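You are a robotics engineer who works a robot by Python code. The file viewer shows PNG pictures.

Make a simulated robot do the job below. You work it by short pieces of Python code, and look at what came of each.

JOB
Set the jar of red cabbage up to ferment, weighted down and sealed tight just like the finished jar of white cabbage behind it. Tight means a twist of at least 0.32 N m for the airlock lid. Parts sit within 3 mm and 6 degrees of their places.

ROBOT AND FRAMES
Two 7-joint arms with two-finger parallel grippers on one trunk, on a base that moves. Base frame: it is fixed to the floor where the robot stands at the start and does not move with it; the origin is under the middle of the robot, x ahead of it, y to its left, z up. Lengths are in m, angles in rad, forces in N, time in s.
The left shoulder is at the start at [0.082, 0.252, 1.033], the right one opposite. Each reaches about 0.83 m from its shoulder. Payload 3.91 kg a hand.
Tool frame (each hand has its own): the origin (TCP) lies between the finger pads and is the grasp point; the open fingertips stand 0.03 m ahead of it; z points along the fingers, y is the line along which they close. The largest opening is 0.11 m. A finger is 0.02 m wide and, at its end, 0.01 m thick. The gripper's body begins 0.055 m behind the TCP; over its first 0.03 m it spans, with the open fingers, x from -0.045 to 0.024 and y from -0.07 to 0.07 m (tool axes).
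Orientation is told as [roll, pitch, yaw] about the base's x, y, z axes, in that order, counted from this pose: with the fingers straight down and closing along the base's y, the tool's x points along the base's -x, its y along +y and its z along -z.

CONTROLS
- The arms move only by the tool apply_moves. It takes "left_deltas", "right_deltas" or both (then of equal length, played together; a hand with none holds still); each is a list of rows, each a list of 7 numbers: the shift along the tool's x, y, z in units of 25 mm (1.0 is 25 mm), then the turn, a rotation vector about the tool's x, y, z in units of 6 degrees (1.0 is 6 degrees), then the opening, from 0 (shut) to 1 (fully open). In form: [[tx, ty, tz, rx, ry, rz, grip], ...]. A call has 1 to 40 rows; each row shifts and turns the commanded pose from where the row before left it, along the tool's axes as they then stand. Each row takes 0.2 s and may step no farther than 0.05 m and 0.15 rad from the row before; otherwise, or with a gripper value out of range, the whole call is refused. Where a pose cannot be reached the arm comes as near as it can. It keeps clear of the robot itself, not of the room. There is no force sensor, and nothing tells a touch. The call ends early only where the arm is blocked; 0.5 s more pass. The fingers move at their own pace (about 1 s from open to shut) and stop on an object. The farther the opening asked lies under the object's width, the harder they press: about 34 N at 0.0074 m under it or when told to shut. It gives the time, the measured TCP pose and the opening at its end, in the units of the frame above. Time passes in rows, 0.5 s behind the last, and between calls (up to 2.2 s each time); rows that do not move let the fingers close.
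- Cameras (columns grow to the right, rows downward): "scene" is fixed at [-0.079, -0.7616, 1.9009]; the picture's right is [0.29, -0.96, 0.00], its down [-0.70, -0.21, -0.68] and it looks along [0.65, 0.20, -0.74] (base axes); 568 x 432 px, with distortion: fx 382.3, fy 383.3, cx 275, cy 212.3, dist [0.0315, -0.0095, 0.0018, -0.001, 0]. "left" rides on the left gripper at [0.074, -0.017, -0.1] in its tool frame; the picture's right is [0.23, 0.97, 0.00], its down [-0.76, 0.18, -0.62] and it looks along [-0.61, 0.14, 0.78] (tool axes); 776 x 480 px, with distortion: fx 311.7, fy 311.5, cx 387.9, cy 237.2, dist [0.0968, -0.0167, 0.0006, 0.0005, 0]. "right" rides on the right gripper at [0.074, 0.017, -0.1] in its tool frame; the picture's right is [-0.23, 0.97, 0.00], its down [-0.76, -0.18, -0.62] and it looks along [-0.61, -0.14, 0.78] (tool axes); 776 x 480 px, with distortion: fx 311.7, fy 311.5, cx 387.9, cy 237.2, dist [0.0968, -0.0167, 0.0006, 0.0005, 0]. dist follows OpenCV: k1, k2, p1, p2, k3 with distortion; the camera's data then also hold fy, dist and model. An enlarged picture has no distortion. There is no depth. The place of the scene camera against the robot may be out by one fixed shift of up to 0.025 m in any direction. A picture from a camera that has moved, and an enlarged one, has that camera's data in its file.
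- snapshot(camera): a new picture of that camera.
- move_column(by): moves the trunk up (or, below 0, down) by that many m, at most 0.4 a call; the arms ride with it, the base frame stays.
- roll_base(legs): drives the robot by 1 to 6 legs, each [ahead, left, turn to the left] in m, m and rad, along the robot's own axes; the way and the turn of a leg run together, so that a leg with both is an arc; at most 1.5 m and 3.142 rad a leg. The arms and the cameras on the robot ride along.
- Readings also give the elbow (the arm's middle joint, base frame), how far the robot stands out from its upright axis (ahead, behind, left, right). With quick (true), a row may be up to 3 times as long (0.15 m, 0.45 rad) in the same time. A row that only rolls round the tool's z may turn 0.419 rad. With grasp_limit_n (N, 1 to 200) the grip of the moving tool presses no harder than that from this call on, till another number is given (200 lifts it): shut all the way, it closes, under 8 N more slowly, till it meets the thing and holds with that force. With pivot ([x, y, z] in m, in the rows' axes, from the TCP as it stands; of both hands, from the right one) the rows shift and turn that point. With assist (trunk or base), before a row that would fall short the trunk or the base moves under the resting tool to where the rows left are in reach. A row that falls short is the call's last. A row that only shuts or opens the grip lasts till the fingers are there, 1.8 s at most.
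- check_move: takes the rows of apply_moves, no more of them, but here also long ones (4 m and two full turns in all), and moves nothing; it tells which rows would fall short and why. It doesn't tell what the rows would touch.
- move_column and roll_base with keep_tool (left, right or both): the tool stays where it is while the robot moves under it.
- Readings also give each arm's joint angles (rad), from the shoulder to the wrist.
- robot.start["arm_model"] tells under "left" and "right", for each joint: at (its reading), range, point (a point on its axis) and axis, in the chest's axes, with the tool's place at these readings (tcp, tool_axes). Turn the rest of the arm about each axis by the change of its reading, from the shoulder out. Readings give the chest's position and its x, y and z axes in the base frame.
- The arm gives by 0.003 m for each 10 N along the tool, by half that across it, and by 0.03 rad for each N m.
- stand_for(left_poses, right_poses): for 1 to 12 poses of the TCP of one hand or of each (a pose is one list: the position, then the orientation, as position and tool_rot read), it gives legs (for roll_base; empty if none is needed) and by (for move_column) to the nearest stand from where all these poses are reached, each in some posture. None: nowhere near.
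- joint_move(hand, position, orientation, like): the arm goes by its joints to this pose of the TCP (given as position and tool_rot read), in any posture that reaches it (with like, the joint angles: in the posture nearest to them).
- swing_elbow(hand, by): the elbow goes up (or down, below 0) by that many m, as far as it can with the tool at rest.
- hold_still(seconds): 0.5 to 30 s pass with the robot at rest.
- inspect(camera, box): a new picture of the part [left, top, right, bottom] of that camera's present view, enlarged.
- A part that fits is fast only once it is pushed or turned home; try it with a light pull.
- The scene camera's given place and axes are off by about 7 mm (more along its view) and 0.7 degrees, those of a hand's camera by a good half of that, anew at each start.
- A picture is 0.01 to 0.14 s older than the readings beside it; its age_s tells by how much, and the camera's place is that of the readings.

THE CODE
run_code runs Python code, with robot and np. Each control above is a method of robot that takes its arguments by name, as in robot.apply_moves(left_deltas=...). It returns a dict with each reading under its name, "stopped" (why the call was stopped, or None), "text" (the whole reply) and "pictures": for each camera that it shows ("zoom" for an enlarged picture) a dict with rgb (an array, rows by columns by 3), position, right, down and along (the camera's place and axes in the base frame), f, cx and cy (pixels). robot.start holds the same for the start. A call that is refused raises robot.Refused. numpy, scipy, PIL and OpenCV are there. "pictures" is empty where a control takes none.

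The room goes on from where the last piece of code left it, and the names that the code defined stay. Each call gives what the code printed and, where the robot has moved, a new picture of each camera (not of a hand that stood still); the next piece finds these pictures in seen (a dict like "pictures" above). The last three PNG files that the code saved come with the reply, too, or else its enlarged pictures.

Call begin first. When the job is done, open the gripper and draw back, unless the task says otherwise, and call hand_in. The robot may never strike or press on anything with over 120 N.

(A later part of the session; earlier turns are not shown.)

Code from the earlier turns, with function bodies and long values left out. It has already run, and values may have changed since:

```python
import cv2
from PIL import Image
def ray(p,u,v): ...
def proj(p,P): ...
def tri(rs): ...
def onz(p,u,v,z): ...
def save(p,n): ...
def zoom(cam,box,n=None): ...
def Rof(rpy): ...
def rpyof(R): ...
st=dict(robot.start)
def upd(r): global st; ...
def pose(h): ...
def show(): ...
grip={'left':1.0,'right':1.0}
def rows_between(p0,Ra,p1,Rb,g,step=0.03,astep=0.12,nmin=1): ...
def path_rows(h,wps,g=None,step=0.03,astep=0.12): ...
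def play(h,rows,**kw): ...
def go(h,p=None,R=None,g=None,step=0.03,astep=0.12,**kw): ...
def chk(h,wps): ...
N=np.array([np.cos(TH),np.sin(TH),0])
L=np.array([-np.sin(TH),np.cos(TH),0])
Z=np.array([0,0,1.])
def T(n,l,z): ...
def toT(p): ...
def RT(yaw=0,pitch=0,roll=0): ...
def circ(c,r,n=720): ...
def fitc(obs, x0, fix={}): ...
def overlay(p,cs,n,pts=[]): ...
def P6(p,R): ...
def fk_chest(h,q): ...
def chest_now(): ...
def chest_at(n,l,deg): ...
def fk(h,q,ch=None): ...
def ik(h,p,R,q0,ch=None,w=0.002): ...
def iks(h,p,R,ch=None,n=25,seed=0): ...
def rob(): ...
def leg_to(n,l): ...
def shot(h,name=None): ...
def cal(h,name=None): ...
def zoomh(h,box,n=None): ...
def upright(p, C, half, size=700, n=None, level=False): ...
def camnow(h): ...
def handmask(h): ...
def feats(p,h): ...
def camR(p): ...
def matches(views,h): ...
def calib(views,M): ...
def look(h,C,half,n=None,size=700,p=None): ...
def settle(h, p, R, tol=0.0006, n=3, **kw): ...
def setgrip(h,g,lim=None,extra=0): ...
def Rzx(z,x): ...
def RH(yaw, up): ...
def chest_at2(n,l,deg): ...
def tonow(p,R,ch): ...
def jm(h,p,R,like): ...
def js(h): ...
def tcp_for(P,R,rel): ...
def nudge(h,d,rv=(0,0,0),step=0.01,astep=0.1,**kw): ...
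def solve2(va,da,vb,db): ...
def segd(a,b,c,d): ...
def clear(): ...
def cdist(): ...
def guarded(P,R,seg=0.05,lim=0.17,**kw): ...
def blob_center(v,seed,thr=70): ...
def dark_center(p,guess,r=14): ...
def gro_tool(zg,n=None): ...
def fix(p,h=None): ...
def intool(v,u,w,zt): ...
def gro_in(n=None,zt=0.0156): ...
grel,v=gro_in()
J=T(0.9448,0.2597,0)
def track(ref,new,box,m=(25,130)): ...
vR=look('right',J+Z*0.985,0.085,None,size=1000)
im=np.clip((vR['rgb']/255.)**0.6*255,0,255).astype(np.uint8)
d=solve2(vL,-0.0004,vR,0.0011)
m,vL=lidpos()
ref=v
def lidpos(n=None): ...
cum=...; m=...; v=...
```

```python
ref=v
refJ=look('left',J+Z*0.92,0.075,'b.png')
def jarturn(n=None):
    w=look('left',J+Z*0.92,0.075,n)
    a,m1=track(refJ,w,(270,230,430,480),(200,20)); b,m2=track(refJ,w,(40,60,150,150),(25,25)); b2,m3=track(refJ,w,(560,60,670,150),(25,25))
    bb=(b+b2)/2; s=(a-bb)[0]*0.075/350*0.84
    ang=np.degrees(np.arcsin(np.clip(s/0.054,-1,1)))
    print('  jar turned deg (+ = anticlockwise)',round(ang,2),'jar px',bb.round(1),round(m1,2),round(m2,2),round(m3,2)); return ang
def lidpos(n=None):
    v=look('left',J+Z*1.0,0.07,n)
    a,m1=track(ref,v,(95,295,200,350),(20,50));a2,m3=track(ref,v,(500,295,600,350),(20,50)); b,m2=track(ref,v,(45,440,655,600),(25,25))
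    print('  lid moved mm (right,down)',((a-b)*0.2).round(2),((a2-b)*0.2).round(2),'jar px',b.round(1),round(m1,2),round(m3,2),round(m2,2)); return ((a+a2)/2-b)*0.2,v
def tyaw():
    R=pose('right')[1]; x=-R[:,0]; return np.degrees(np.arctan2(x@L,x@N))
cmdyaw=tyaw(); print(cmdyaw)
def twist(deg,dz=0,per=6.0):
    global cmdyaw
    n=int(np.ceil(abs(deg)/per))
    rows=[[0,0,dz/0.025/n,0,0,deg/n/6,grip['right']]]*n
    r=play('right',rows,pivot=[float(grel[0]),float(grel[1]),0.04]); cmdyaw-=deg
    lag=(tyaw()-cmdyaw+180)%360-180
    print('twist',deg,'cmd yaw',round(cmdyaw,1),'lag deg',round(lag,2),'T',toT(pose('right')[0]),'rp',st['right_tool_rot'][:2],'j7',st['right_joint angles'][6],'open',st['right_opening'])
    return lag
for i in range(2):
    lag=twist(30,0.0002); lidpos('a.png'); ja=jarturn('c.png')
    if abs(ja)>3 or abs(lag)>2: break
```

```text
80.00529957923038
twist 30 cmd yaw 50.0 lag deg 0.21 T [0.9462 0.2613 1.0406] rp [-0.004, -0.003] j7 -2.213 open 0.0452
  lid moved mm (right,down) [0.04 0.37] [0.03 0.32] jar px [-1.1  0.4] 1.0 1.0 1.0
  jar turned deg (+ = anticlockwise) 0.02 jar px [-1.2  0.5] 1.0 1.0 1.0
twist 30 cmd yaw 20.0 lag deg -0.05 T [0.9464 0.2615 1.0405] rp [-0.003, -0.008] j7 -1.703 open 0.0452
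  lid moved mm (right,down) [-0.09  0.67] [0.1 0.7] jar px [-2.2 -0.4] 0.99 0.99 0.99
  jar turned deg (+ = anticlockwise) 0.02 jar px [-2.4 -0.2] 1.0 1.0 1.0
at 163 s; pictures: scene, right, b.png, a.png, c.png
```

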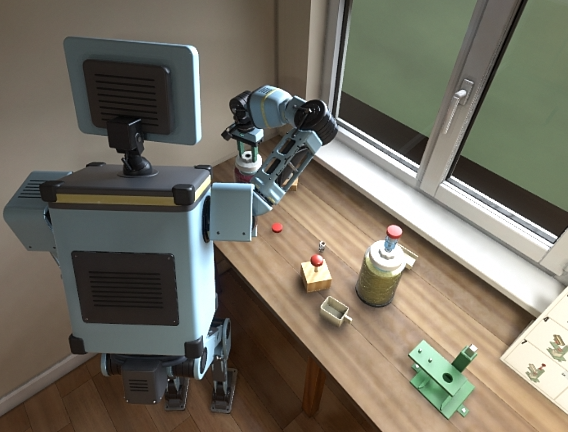

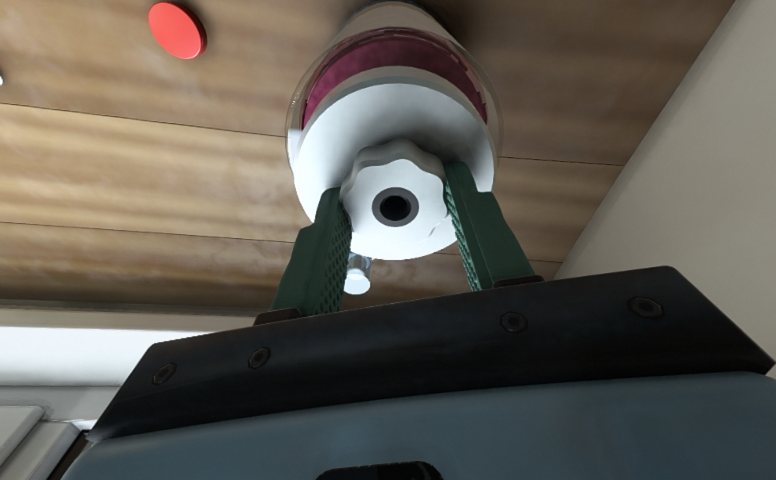

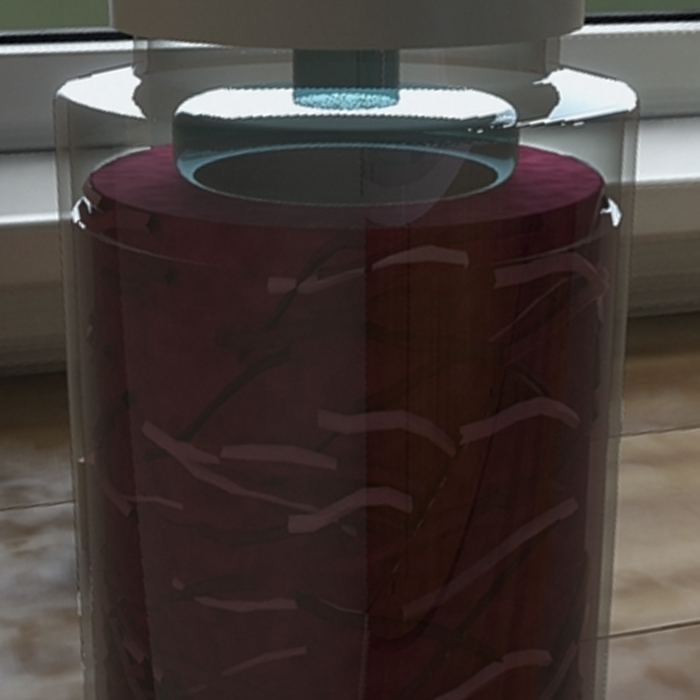

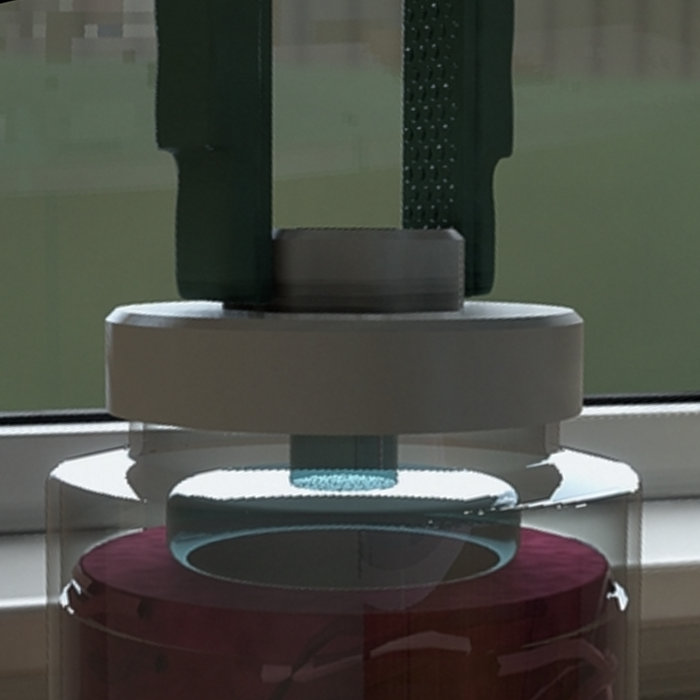

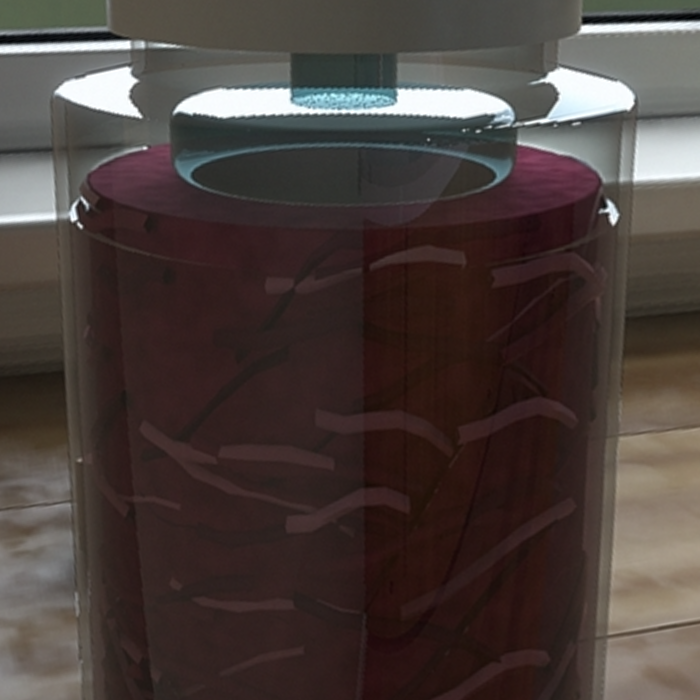

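```python
def dyimg(v):
    g=cv2.GaussianBlur(v['rgb'].astype(np.float32).mean(2),(0,0),1.5); d=cv2.Sobel(g,cv2.CV_32F,0,1)
    return {'rgb':np.dstack([d]*3)}
def jarturn(n=None):
    w=look('left',J+Z*0.92,0.075,n)
    a,m1=track(dyimg(refJ),dyimg(w),(270,400,440,545),(200,20)); b,m2=track(refJ,w,(40,60,150,150),(25,25)); b2,m3=track(refJ,w,(560,60,670,150),(25,25))
    bb=(b+b2)/2; s=(a-bb)[0]*0.075/350*0.84
    ang=np.degrees(np.arcsin(np.clip(s/0.054,-1,1)))
    print('  jar turned deg (+ = anticlockwise)',round(ang,2),'jar px',bb.round(1),round(m1,2),round(m2,2),round(m3,2)); return ang
for i in range(9):
    lag=twist(30 if i<6 else 20,0.00025); lidpos('a.png'); ja=jarturn('c.png')
    if abs(ja)>2 or abs(lag)>1.2 or st['right_joint angles'][6]>2.55: break
js('right')
```

```text
twist 30 cmd yaw -10.0 lag deg 0.27 T [0.9466 0.2609 1.0402] rp [-0.005, -0.008] j7 -1.189 open 0.0452
  lid moved mm (right,down) [-0.16  0.96] [0.29 1.04] jar px [1.4 1. ] 0.97 0.98 0.99
  jar turned deg (+ = anticlockwise) -0.12 jar px [1.2 1.4] 0.99 0.99 0.99
twist 30 cmd yaw -40.0 lag deg 0.19 T [0.9463 0.26   1.0402] rp [-0.003, -0.007] j7 -0.672 open 0.0452
  lid moved mm (right,down) [-0.15  1.23] [0.23 1.24] jar px [5.1 1.2] 0.98 0.98 0.99
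  jar turned deg (+ = anticlockwise) -0.29 jar px [5.  1.7] 0.98 0.99 0.99
twist 30 cmd yaw -70.0 lag deg 0.17 T [0.9456 0.259  1.0404] rp [-0.003, -0.008] j7 -0.141 open 0.0452
  lid moved mm (right,down) [-0.2   1.71] [0.26 1.59] jar px [ 4.5 -1.2] 0.99 0.99 0.99
  jar turned deg (+ = anticlockwise) -0.27 jar px [ 4.3 -0.6] 0.98 0.99 0.99
twist 30 cmd yaw -100.0 lag deg 0.38 T [0.9455 0.2607 1.0387] rp [0.0, -0.005] j7 0.38 open 0.0452
  lid moved mm (right,down) [-0.07  1.99] [0.36 2.05] jar px [6.3 2.4] 0.98 0.98 0.98
  jar turned deg (+ = anticlockwise) -0.3 jar px [6.3 2.9] 0.98 0.99 0.99
twist 30 cmd yaw -130.0 lag deg 0.24 T [0.9451 0.2609 1.0384] rp [0.001, -0.006] j7 0.897 open 0.0452
  lid moved mm (right,down) [-0.11  2.43] [0.27 2.38] jar px [1.6 1.1] 0.98 0.98 0.98
  jar turned deg (+ = anticlockwise) -0.18 jar px [1.5 1.7] 0.98 0.98 0.99
twist 30 cmd yaw -160.0 lag deg 0.44 T [0.9451 0.2601 1.0388] rp [0.003, 0.0] j7 1.426 open 0.0452
  lid moved mm (right,down) [-0.09  2.75] [0.26 2.76] jar px [ 4.8 -2.6] 0.98 0.98 0.97
  jar turned deg (+ = anticlockwise) -0.15 jar px [ 4.6 -1.8] 0.99 0.98 0.99
twist 20 cmd yaw -180.0 lag deg 0.5 T [0.945  0.2606 1.0386] rp [-0.001, -0.003] j7 1.773 open 0.0452
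  lid moved mm (right,down) [-0.04  2.91] [0.47 2.98] jar px [ 5.1 -2.2] 0.97 0.97 0.97
  jar turned deg (+ = anticlockwise) -0.19 jar px [ 4.7 -1.5] 0.98 0.98 0.98
twist 20 cmd yaw -200.0 lag deg 0.5 T [0.9441 0.2615 1.0377] rp [-0.001, -0.002] j7 2.131 open 0.0452
  lid moved mm (right,down) [-0.16  3.16] [0.35 3.2 ] jar px [ 5.5 -2. ] 0.97 0.97 0.97
  jar turned deg (+ = anticlockwise) -0.16 jar px [ 5.3 -1.2] 0.98 0.98 0.98
twist 20 cmd yaw -220.0 lag deg 0.28 T [0.9443 0.2619 1.0375] rp [0.001, -0.002] j7 2.463 open 0.0452
  lid moved mm (right,down) [-0.11  3.4 ] [0.28 3.38] jar px [ 5.9 -0.9] 0.97 0.97 0.96
  jar turned deg (+ = anticlockwise) -0.18 jar px [ 5.8 -0.1] 0.98 0.97 0.98
right TCP [0.9443 0.2619 1.0375] q [-0.304, 2.438, 0.834, 1.908, -1.056, 1.26, 2.463] elbow [ 0.9787 -0.0349  1.3095]
at 174 s; pictures: scene, right, a.png, c.png
```

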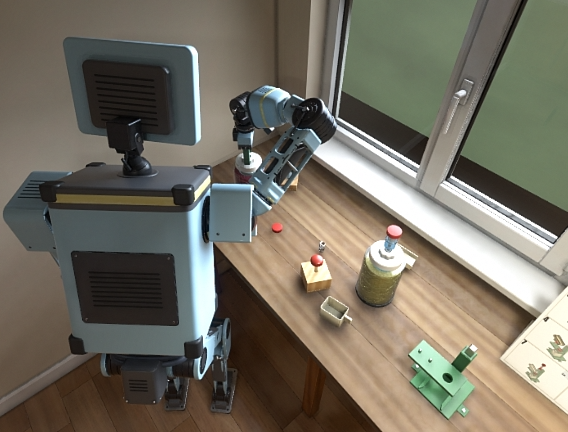

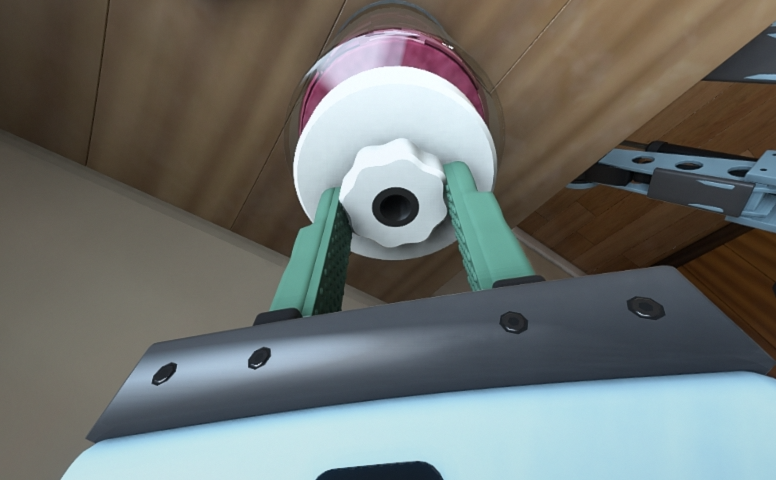

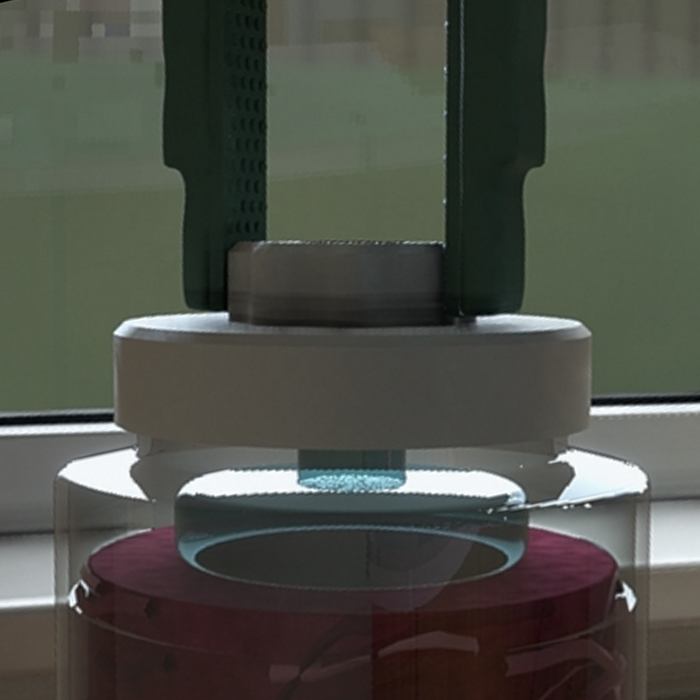

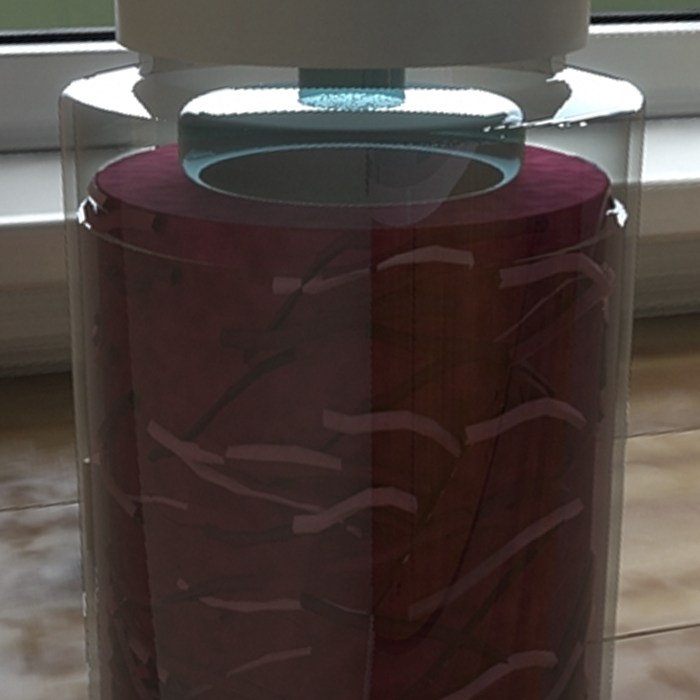

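```python
nudge('right',Z*0.0022,step=0.002)
setgrip('right',0.68,None,1)
nudge('right',Z*0.003,step=0.003)
lidpos()
twist(-270,0,per=18)
upd(robot.hold_still(seconds=0.5))
m,v=lidpos('a.png')
g,vv=gro_in('b.png',zt=0.0186); js('right')
```

```text
nudged right asked [0.  0.  2.2] read [0. 0. 0.] T [0.9443 0.2619 1.0375] rpy [0.001, -0.002, 1.832] open 0.0452
right opening 0.0744 [ 0.9234 -0.3307  1.037 ]
nudged right asked [0. 0. 3.] read [ 1.3 -1.2  1.6] T [0.9469 0.2618 1.0386] rpy [0.001, -0.002, 1.832] open 0.0744
  lid moved mm (right,down) [-0.22  3.5 ] [0.05 3.57] jar px [ 0.9 -1.8] 0.95 0.88 0.97
twist -270 cmd yaw 50.0 lag deg 0.15 T [0.9456 0.2618 1.0396] rp [0.002, -0.007] j7 -2.115 open 0.0744
  lid moved mm (right,down) [-0.12  3.52] [0.32 3.5 ] jar px [ 0.2 -1.9] 0.98 0.97 0.97
grommet in tool mm [-1.9358 -1.8681 18.6   ]
right TCP [0.9457 0.2619 1.0393] q [-0.686, 2.293, 1.356, 1.911, -1.293, 1.569, -2.114] elbow [ 1.0194 -0.0377  1.2213]
at 181 s; pictures: scene, right, a.png, b.png
```

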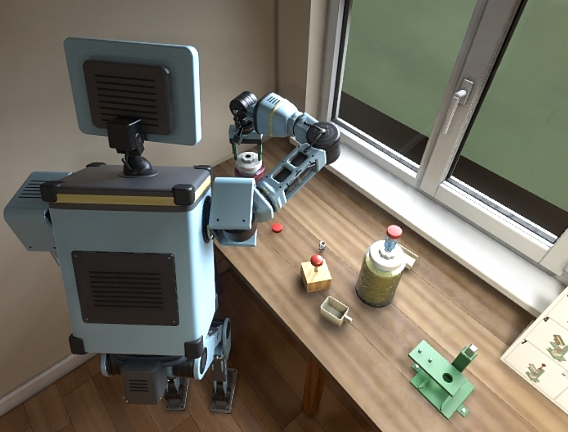

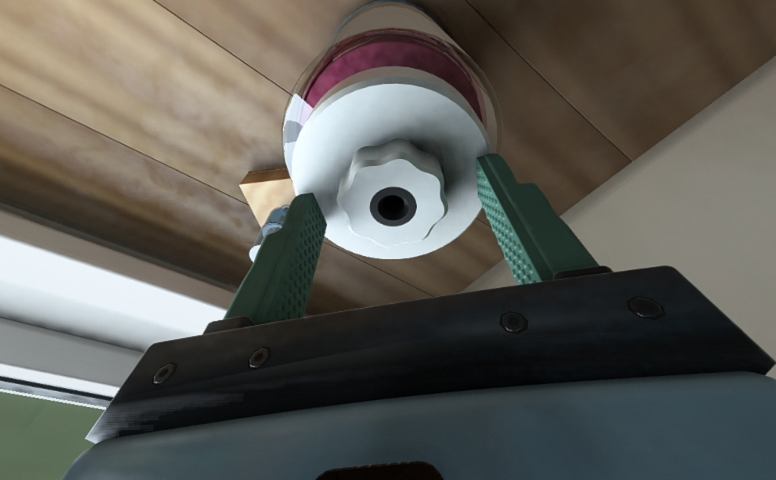

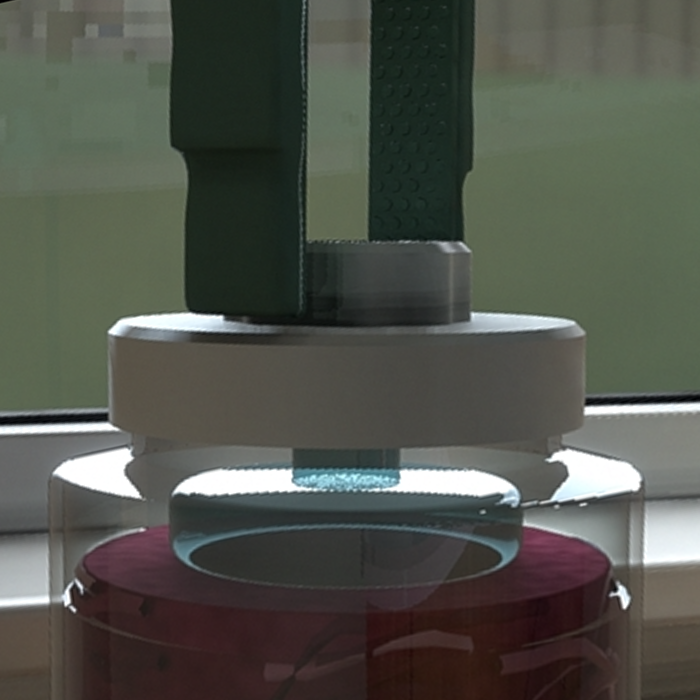

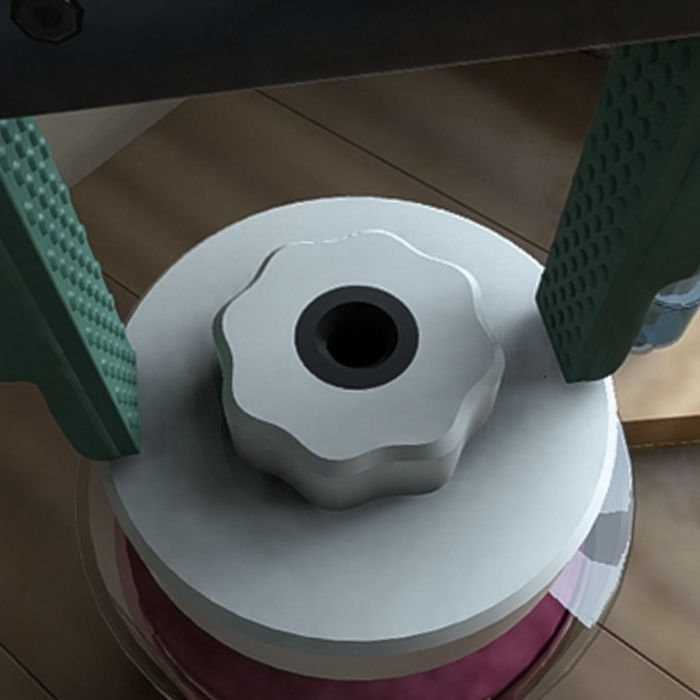

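```python
P,R=pose('right')
nudge('right',R@np.array([0,-0.001,0.0005]))
setgrip('right',0.0,200,1)
g,vv=gro_in(zt=0.016)
nudge('right',-Z*0.002,step=0.002)
print(tyaw(),cmdyaw); cmdyaw=tyaw(); tot=300
for i in range(10):
    lag=twist(12,0.00013,per=3); tot+=12; lidpos('a.png'); ja=jarturn('c.png')
    if abs(ja)>1.2 or abs(lag)>1.2: break
print(tot); g,vv=gro_in('b.png',zt=0.016); js('right')
```

```text
nudged right asked [ 0.2593 -0.9648 -0.502 ] read [ 0.3  0.7 -2.2] T [0.9455 0.2626 1.0371] rpy [0.002, -0.007, 0.259] open 0.0744
right opening 0.0454 [ 0.9249 -0.3321  1.0376]
grommet in tool mm [-5.0893  1.9228 16.    ]
nudged right asked [-0. -0. -2.] read [0. 0. 0.] T [0.9472 0.2618 1.0376] rpy [0.002, -0.007, 0.259] open 0.0454
50.03960689388832 50.00529957923038
twist 12 cmd yaw 38.0 lag deg 0.14 T [0.9474 0.2617 1.0374] rp [-0.001, -0.007] j7 -1.913 open 0.0454
  lid moved mm (right,down) [-0.08  3.64] [0.25 3.62] jar px [-0.5 -2.3] 0.98 0.97 0.96
  jar turned deg (+ = anticlockwise) -0.02 jar px [-0.6 -1.5] 0.98 0.97 0.98
twist 12 cmd yaw 26.0 lag deg -0.01 T [0.9475 0.2615 1.0373] rp [0.0, -0.008] j7 -1.705 open 0.0454
  lid moved mm (right,down) [-0.17  3.79] [0.13 3.75] jar px [-0.5 -2.3] 0.97 0.97 0.96
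  jar turned deg (+ = anticlockwise) -0.02 jar px [-0.5 -1.5] 0.99 0.97 0.98
twist 12 cmd yaw 14.0 lag deg 0.25 T [0.9475 0.2614 1.0372] rp [0.0, -0.007] j7 -1.501 open 0.0454
  lid moved mm (right,down) [-0.14  3.92] [0.14 3.82] jar px [ 0.4 -0.7] 0.97 0.96 0.96
  jar turned deg (+ = anticlockwise) 0.02 jar px [0.1 0.1] 0.98 0.97 0.98
twist 12 cmd yaw 2.0 lag deg 0.44 T [0.9461 0.2622 1.0373] rp [-0.001, -0.007] j7 -1.295 open 0.0454
  lid moved mm (right,down) [-0.24  4.02] [0.22 3.96] jar px [-1.4 -3.5] 0.96 0.96 0.96
  jar turned deg (+ = anticlockwise) -0.09 jar px [-1.3 -2.6] 0.99 0.97 0.98
twist 12 cmd yaw -10.0 lag deg 0.36 T [0.9461 0.262  1.0371] rp [0.0, -0.009] j7 -1.093 open 0.0454
  lid moved mm (right,down) [-0.05  4.12] [0.37 4.1 ] jar px [-0.9 -2.2] 0.96 0.96 0.96
  jar turned deg (+ = anticlockwise) -0.08 jar px [-0.9 -1.3] 0.98 0.97 0.97
twist 12 cmd yaw -22.0 lag deg 0.32 T [0.9462 0.2618 1.037 ] rp [0.002, -0.004] j7 -0.887 open 0.0454
  lid moved mm (right,down) [-0.13  4.29] [0.56 4.21] jar px [-1.2  3.6] 0.96 0.94 0.95
  jar turned deg (+ = anticlockwise) -0.12 jar px [-1.2  4.3] 0.97 0.97 0.97
twist 12 cmd yaw -34.0 lag deg 0.46 T [0.9461 0.2618 1.0369] rp [-0.001, -0.008] j7 -0.684 open 0.0454
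  lid moved mm (right,down) [-0.11  4.4 ] [0.23 4.29] jar px [-0.  3.] 0.96 0.95 0.95
  jar turned deg (+ = anticlockwise) -0.12 jar px [-0.   3.8] 0.98 0.97 0.97
twist 12 cmd yaw -46.0 lag deg 0.55 T [0.9466 0.2605 1.0372] rp [0.0, -0.009] j7 -0.478 open 0.0454
  lid moved mm (right,down) [-0.03  4.53] [0.35 4.46] jar px [-1.3  4.4] 0.95 0.95 0.95
  jar turned deg (+ = anticlockwise) -0.1 jar px [-1.4  5.1] 0.98 0.96 0.97
twist 12 cmd yaw -58.0 lag deg 0.4 T [0.9464 0.2602 1.0371] rp [-0.002, -0.003] j7 -0.269 open 0.0454
  lid moved mm (right,down) [-0.3   4.79] [0.15 4.51] jar px [-2.   4.9] 0.96 0.96 0.94
  jar turned deg (+ = anticlockwise) -0.08 jar px [-2.1  5.8] 0.98 0.96 0.97
twist 12 cmd yaw -70.0 lag deg 0.08 T [0.9458 0.2598 1.0365] rp [0.004, -0.005] j7 -0.059 open 0.0454
  lid moved mm (right,down) [-0.18  4.88] [0.23 4.83] jar px [-1.3  2.2] 0.95 0.95 0.94
  jar turned deg (+ = anticlockwise) -0.18 jar px [-1.3  2.9] 0.98 0.96 0.97
420
grommet in tool mm [-0.4399 -0.271  16.    ]
right TCP [0.9458 0.2598 1.0365] q [-0.531, 2.328, 1.148, 1.911, -1.215, 1.459, -0.059] elbow [ 1.0074 -0.0427  1.2504]
at 194 s; pictures: scene, right, a.png, c.png, b.png
```

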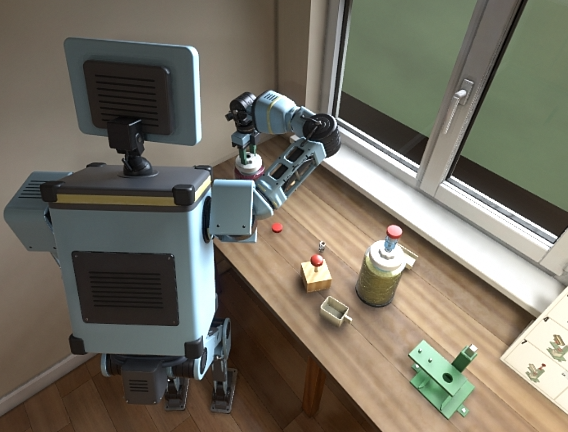

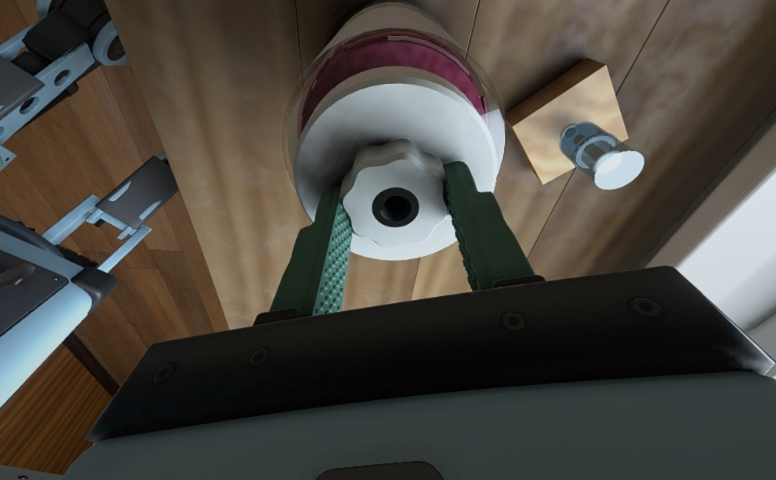

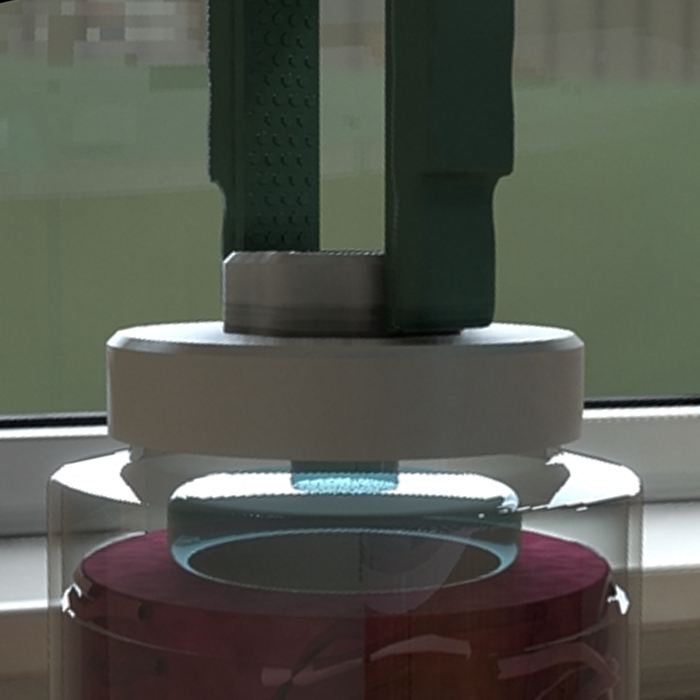

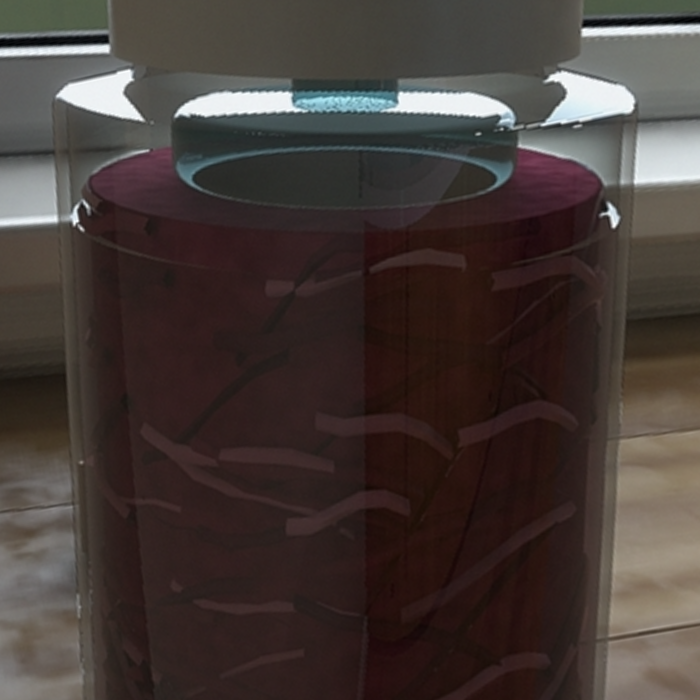

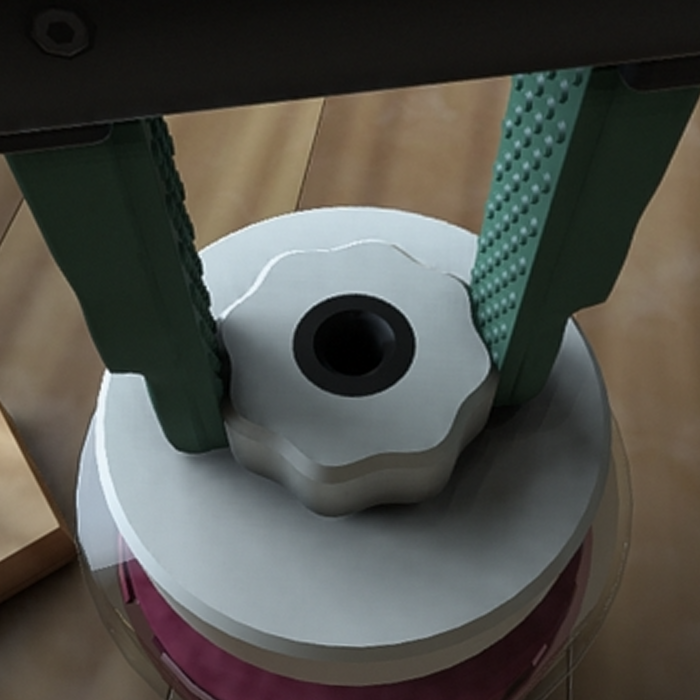

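```python
for i in range(14):
    lag=twist(10,0.00011,per=2.5); tot+=10; lidpos('a.png'); ja=jarturn('c.png')
    if abs(ja)>1.2 or abs(lag)>1.2: break
print(tot); g,vv=gro_in('b.png',zt=0.016); js('right')
```

```text
twist 10 cmd yaw -80.0 lag deg 0.51 T [0.9457 0.2597 1.0363] rp [0.0, -0.005] j7 0.103 open 0.0454
  lid moved mm (right,down) [-0.09  4.93] [0.33 4.92] jar px [-0.9  2.4] 0.95 0.95 0.94
  jar turned deg (+ = anticlockwise) -0.23 jar px [-1.   3.2] 0.98 0.96 0.97
twist 10 cmd yaw -90.0 lag deg 0.43 T [0.9455 0.2597 1.0362] rp [0.001, -0.006] j7 0.279 open 0.0454
  lid moved mm (right,down) [-0.14  5.1 ] [0.4  5.09] jar px [-0.4  2.2] 0.95 0.94 0.94
  jar turned deg (+ = anticlockwise) -0.24 jar px [-0.3  3. ] 0.98 0.96 0.97
twist 10 cmd yaw -100.0 lag deg 0.23 T [0.9468 0.2606 1.0352] rp [0.0, -0.008] j7 0.45 open 0.0454
  lid moved mm (right,down) [-0.11  5.31] [0.2 5.1] jar px [-2.8  1.8] 0.95 0.94 0.94
  jar turned deg (+ = anticlockwise) -0.19 jar px [-2.8  2.6] 0.98 0.96 0.97
twist 10 cmd yaw -110.0 lag deg 0.43 T [0.9449 0.2606 1.0354] rp [0.0, -0.006] j7 0.614 open 0.0454
  lid moved mm (right,down) [-0.11  5.31] [0.45 5.26] jar px [-1.   2.5] 0.95 0.94 0.93
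  jar turned deg (+ = anticlockwise) -0.27 jar px [-1.   3.3] 0.98 0.96 0.96
twist 10 cmd yaw -120.0 lag deg 0.46 T [0.9447 0.2606 1.0353] rp [-0.001, -0.006] j7 0.789 open 0.0454
  lid moved mm (right,down) [-0.05  5.36] [0.36 5.33] jar px [-1.9  2.4] 0.95 0.95 0.93
  jar turned deg (+ = anticlockwise) -0.21 jar px [-1.9  3.1] 0.99 0.96 0.97
twist 10 cmd yaw -130.0 lag deg 0.38 T [0.9446 0.2608 1.0352] rp [0.0, -0.007] j7 0.956 open 0.0454
  lid moved mm (right,down) [-0.11  5.52] [0.47 5.43] jar px [-1.9  3.4] 0.95 0.94 0.93
  jar turned deg (+ = anticlockwise) -0.22 jar px [-2.   4.1] 0.98 0.95 0.96
twist 10 cmd yaw -140.0 lag deg 0.58 T [0.9444 0.2609 1.0351] rp [0.002, -0.005] j7 1.122 open 0.0454
  lid moved mm (right,down) [-0.18  5.63] [0.28 5.55] jar px [-1.6  3.6] 0.94 0.93 0.93
  jar turned deg (+ = anticlockwise) -0.27 jar px [-1.6  4.4] 0.98 0.95 0.96
twist 10 cmd yaw -150.0 lag deg 0.2 T [0.9454 0.2604 1.0351] rp [0.001, -0.005] j7 1.297 open 0.0454
  lid moved mm (right,down) [-0.05  5.69] [0.45 5.66] jar px [-1.   3.5] 0.95 0.94 0.93
  jar turned deg (+ = anticlockwise) -0.28 jar px [-1.   4.2] 0.98 0.95 0.96
twist 10 cmd yaw -160.0 lag deg 0.34 T [0.9456 0.2605 1.0351] rp [0.0, -0.006] j7 1.466 open 0.0454
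  lid moved mm (right,down) [-0.14  5.74] [0.37 5.69] jar px [1.2 2.6] 0.96 0.95 0.92
  jar turned deg (+ = anticlockwise) -0.37 jar px [1.3 3.1] 0.98 0.95 0.96
twist 10 cmd yaw -170.0 lag deg 0.78 T [0.9451 0.2622 1.0349] rp [0.001, -0.001] j7 1.627 open 0.0454
  lid moved mm (right,down) [-0.13  5.8 ] [0.41 5.83] jar px [-1.2  3.3] 0.95 0.93 0.92
  jar turned deg (+ = anticlockwise) -1.14 jar px [-1.  4.] 0.98 0.95 0.96
twist 10 cmd yaw -180.0 lag deg 1.21 T [0.9446 0.2619 1.0336] rp [-0.001, -0.005] j7 1.787 open 0.0454
  lid moved mm (right,down) [-0.07  5.97] [0.39 6.03] jar px [-6.2  1.1] 0.95 0.93 0.92
  jar turned deg (+ = anticlockwise) -1.89 jar px [-5.9  1.9] 0.97 0.95 0.95
530
grommet in tool mm [-1.1169 -0.6264 16.    ]
right TCP [0.9446 0.2619 1.0336] q [-0.379, 2.388, 0.948, 1.909, -1.119, 1.335, 1.787] elbow [ 0.9904 -0.0381  1.2853]
at 206 s; pictures: scene, right, a.png, c.png, b.png
```

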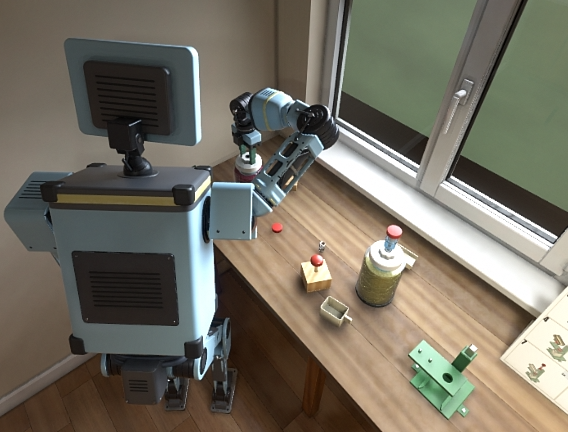

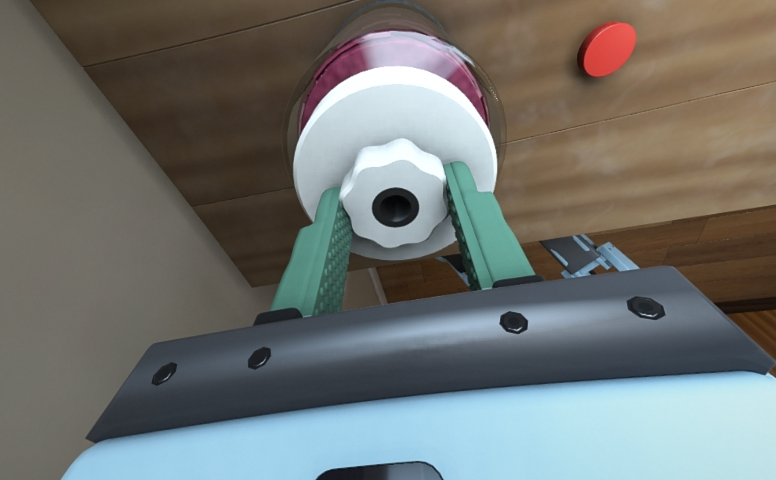

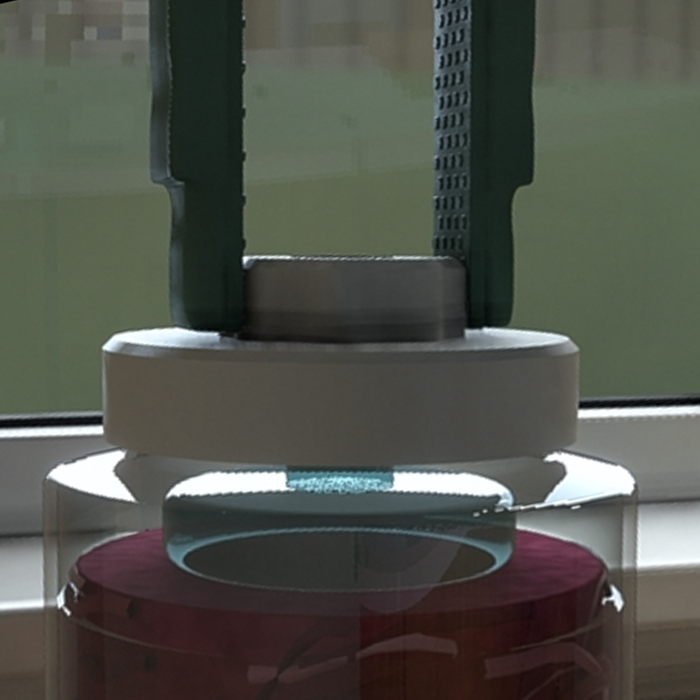

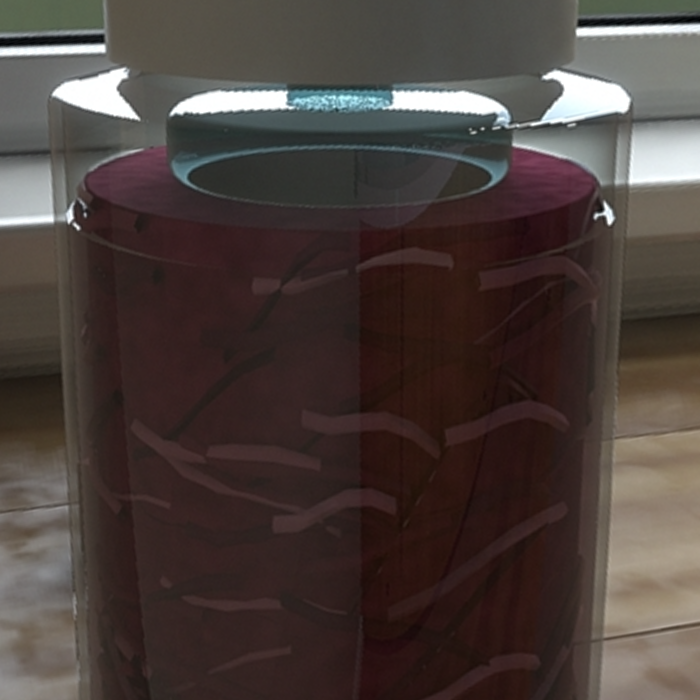

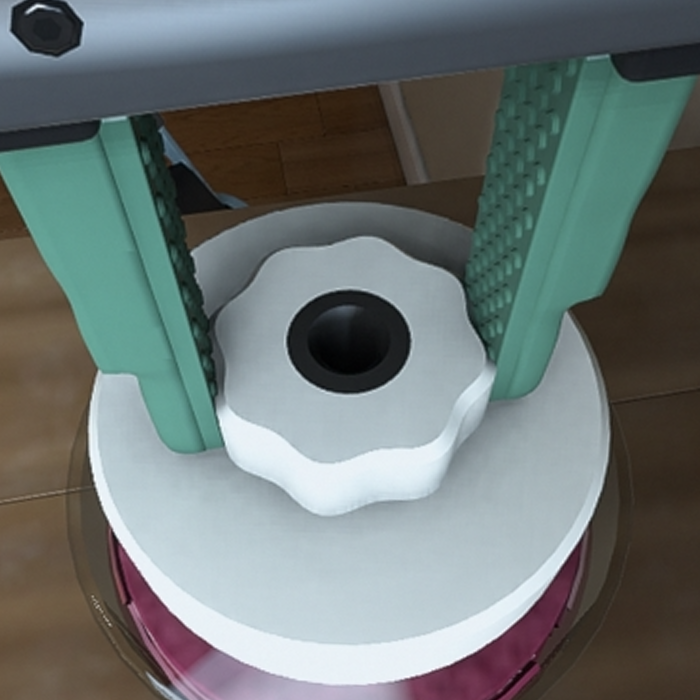

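```python
for i in range(3):
    lag=twist(4,0.00004,per=1.0); tot+=4; ja0=ja; lidpos('a.png'); ja=jarturn('c.png')
    if abs(ja-ja0)>2.8 or abs(lag)>2.5: break
print(tot); g,vv=gro_in('b.png',zt=0.016); js('right')
```

```text
twist 4 cmd yaw -184.0 lag deg 1.2 T [0.9464 0.2619 1.034 ] rp [-0.001, -0.002] j7 1.852 open 0.0454
  lid moved mm (right,down) [0.16 6.11] [0.17 6.16] jar px [-7.8 -1.5] 0.95 0.93 0.92
  jar turned deg (+ = anticlockwise) -3.51 jar px [-7.5 -0.7] 0.91 0.94 0.95
twist 4 cmd yaw -188.0 lag deg 1.36 T [0.9463 0.262  1.034 ] rp [0.001, -0.002] j7 1.913 open 0.0454
  lid moved mm (right,down) [0.21 6.17] [0.18 6.2 ] jar px [-7.3 -1.6] 0.94 0.93 0.91
  jar turned deg (+ = anticlockwise) -3.57 jar px [-6.8 -0.7] 0.91 0.94 0.95
twist 4 cmd yaw -192.0 lag deg 0.95 T [0.9463 0.2594 1.0347] rp [0.0, -0.002] j7 1.986 open 0.0454
  lid moved mm (right,down) [0.49 6.37] [0.15 6.42] jar px [-1.5 -6.8] 0.94 0.93 0.91
  jar turned deg (+ = anticlockwise) -5.04 jar px [-0.8 -5.6] 0.82 0.94 0.94
542
grommet in tool mm [-1.0645 -0.6538 16.    ]
right TCP [0.9463 0.2594 1.0347] q [-0.349, 2.4, 0.909, 1.909, -1.1, 1.312, 1.986] elbow [ 0.9871 -0.038   1.2903]
at 210 s; pictures: scene, right, a.png, c.png, b.png
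```

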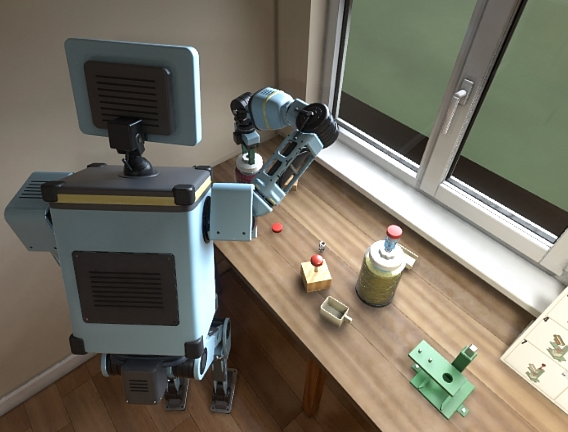

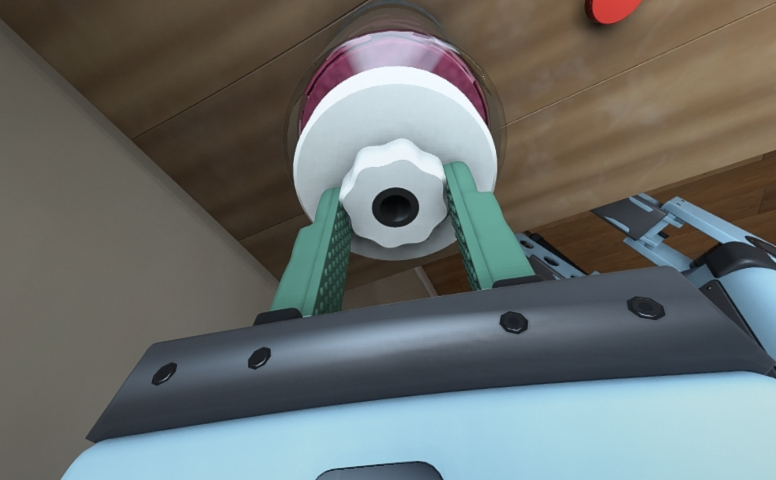

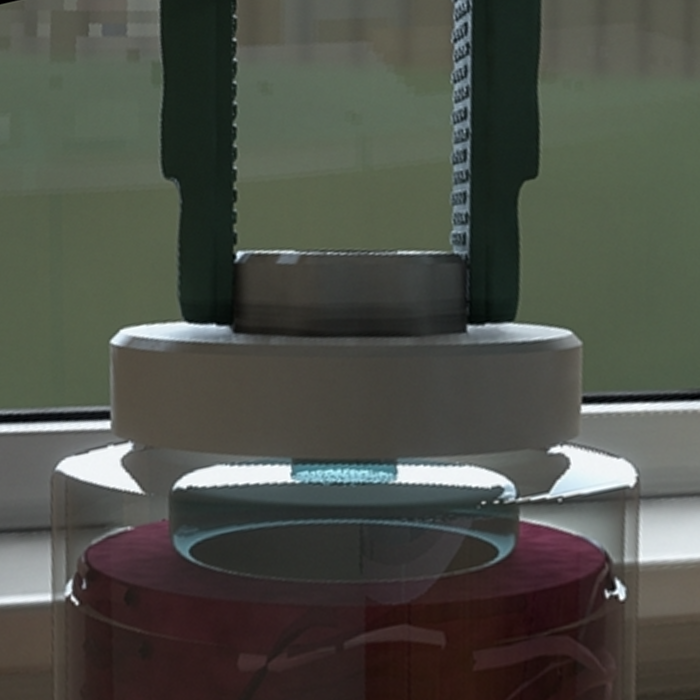

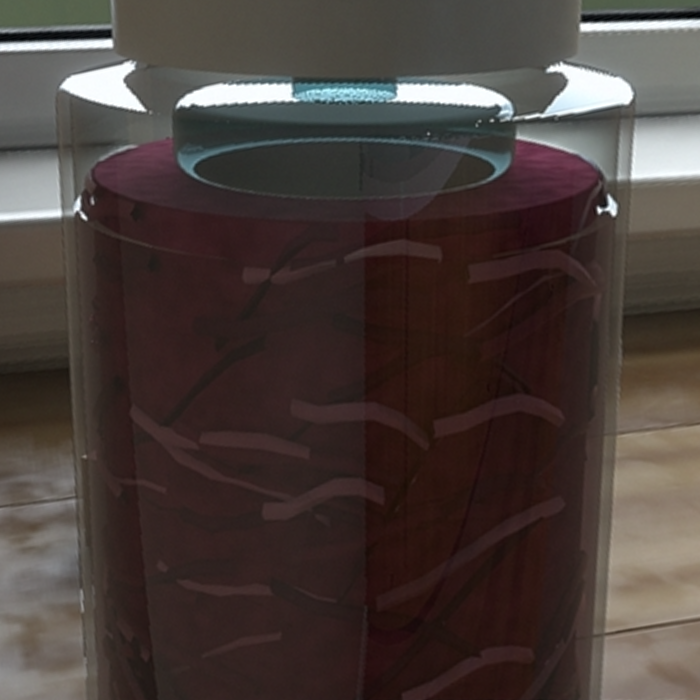

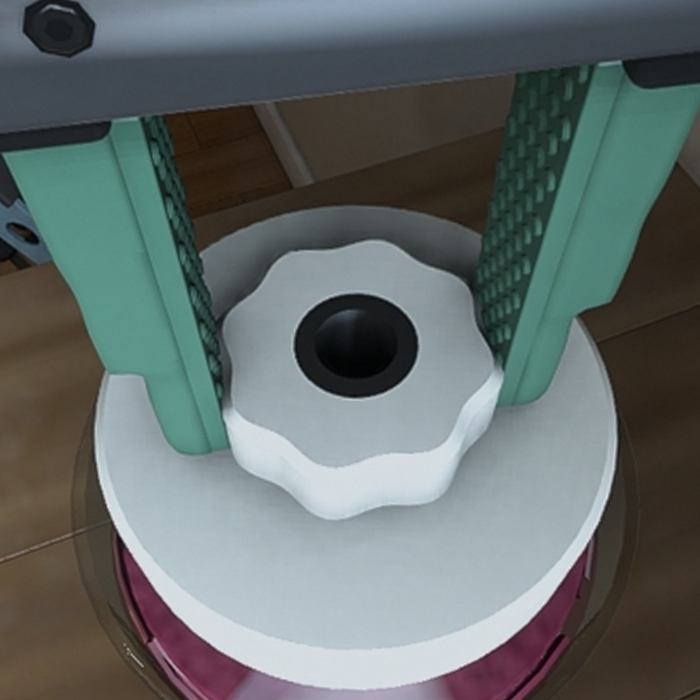

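```python
def tablerot(a,b):
    # hand rotation between two right pictures from table features, deg
    Fa,Fb=feats(a,'right'),feats(b,'right'); A=[];B=[]
    for m,n in cv2.BFMatcher().knnMatch(Fa[1],Fb[1],k=2):
        if m.distance<0.7*n.distance:
            u,v=Fa[0][m.queryIdx],Fb[0][m.trainIdx]
            if np.hypot(u[0]-395,u[1]-150)>135 and np.linalg.norm(u-v)<40: A.append(camR(a).T@ray(a,*u)[1]);B.append(camR(b).T@ray(b,*v)[1])
    return len(A)
pa=shot('right'); y0=tyaw(); q0=st['right_joint angles'][6]
nudge('right',Z*0.0015,step=0.002)
setgrip('right',0.68,None,1)
nudge('right',Z*0.003,step=0.003)
upd(robot.hold_still(seconds=0.5))
print('yaw before/after release',y0,tyaw(),q0,st['right_joint angles'][6],'cmd',cmdyaw+360)
lidpos(); ja=jarturn()
twist(-135,0,per=15)
m,v=lidpos('a.png'); ja=jarturn('c.png')
g,vv=gro_in('b.png',zt=0.018)
Jn=vv['src']['tool'][0]+vv['src']['tool'][1]@g; print('jar top',toT(Jn))
ya=-8
A=N*np.cos(np.radians(ya))+L*np.sin(np.radians(ya)); Jn[2]=0
chk('left',[(Jn-A*0.16+Z*0.93,RH(ya,0)),(Jn-A*0.09+Z*0.90,RH(ya,0)),(Jn-A*0.05+Z*0.90,RH(ya,0))])
js('left')
```

```text
nudged right asked [0.  0.  1.5] read [0. 0. 0.] T [0.9463 0.2594 1.0347] rpy [-0.002, -0.003, 2.333] open 0.0454
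right opening 0.0743 [ 0.9244 -0.332   1.0372]
nudged right asked [0. 0. 3.] read [ 0.5 -1.6  2.9] T [0.9481 0.2605 1.0401] rpy [-0.001, -0.003, 2.316] open 0.0743
yaw before/after release 168.98564516304722 167.89702535229864 1.986 1.998 cmd 168.03960689388833
  lid moved mm (right,down) [0.35 6.28] [-0.05  6.34] jar px [-0.3 -2.4] 0.94 0.92 0.91
  jar turned deg (+ = anticlockwise) -5.26 jar px [ 0.1 -1.4] 0.83 0.94 0.94
twist -135 cmd yaw -57.0 lag deg 0.37 T [0.9461 0.2634 1.0395] rp [0.004, -0.001] j7 -0.29 open 0.0743
  lid moved mm (right,down) [0.53 6.15] [0.12 6.31] jar px [-0.  -3.5] 0.95 0.94 0.91
  jar turned deg (+ = anticlockwise) -5.27 jar px [ 0.4 -2.4] 0.82 0.94 0.94
grommet in tool mm [-2.6915  0.0348 18.    ]
jar top [0.9484 0.2607 1.0217]
every row is in reach
left TCP [0.7403 0.3039 0.9821] q [0.463, 0.201, -0.641, 2.217, 1.36, -0.412, 2.114] elbow [0.2876 0.3108 0.7979]
at 215 s; pictures: scene, right, a.png, c.png, b.png
```

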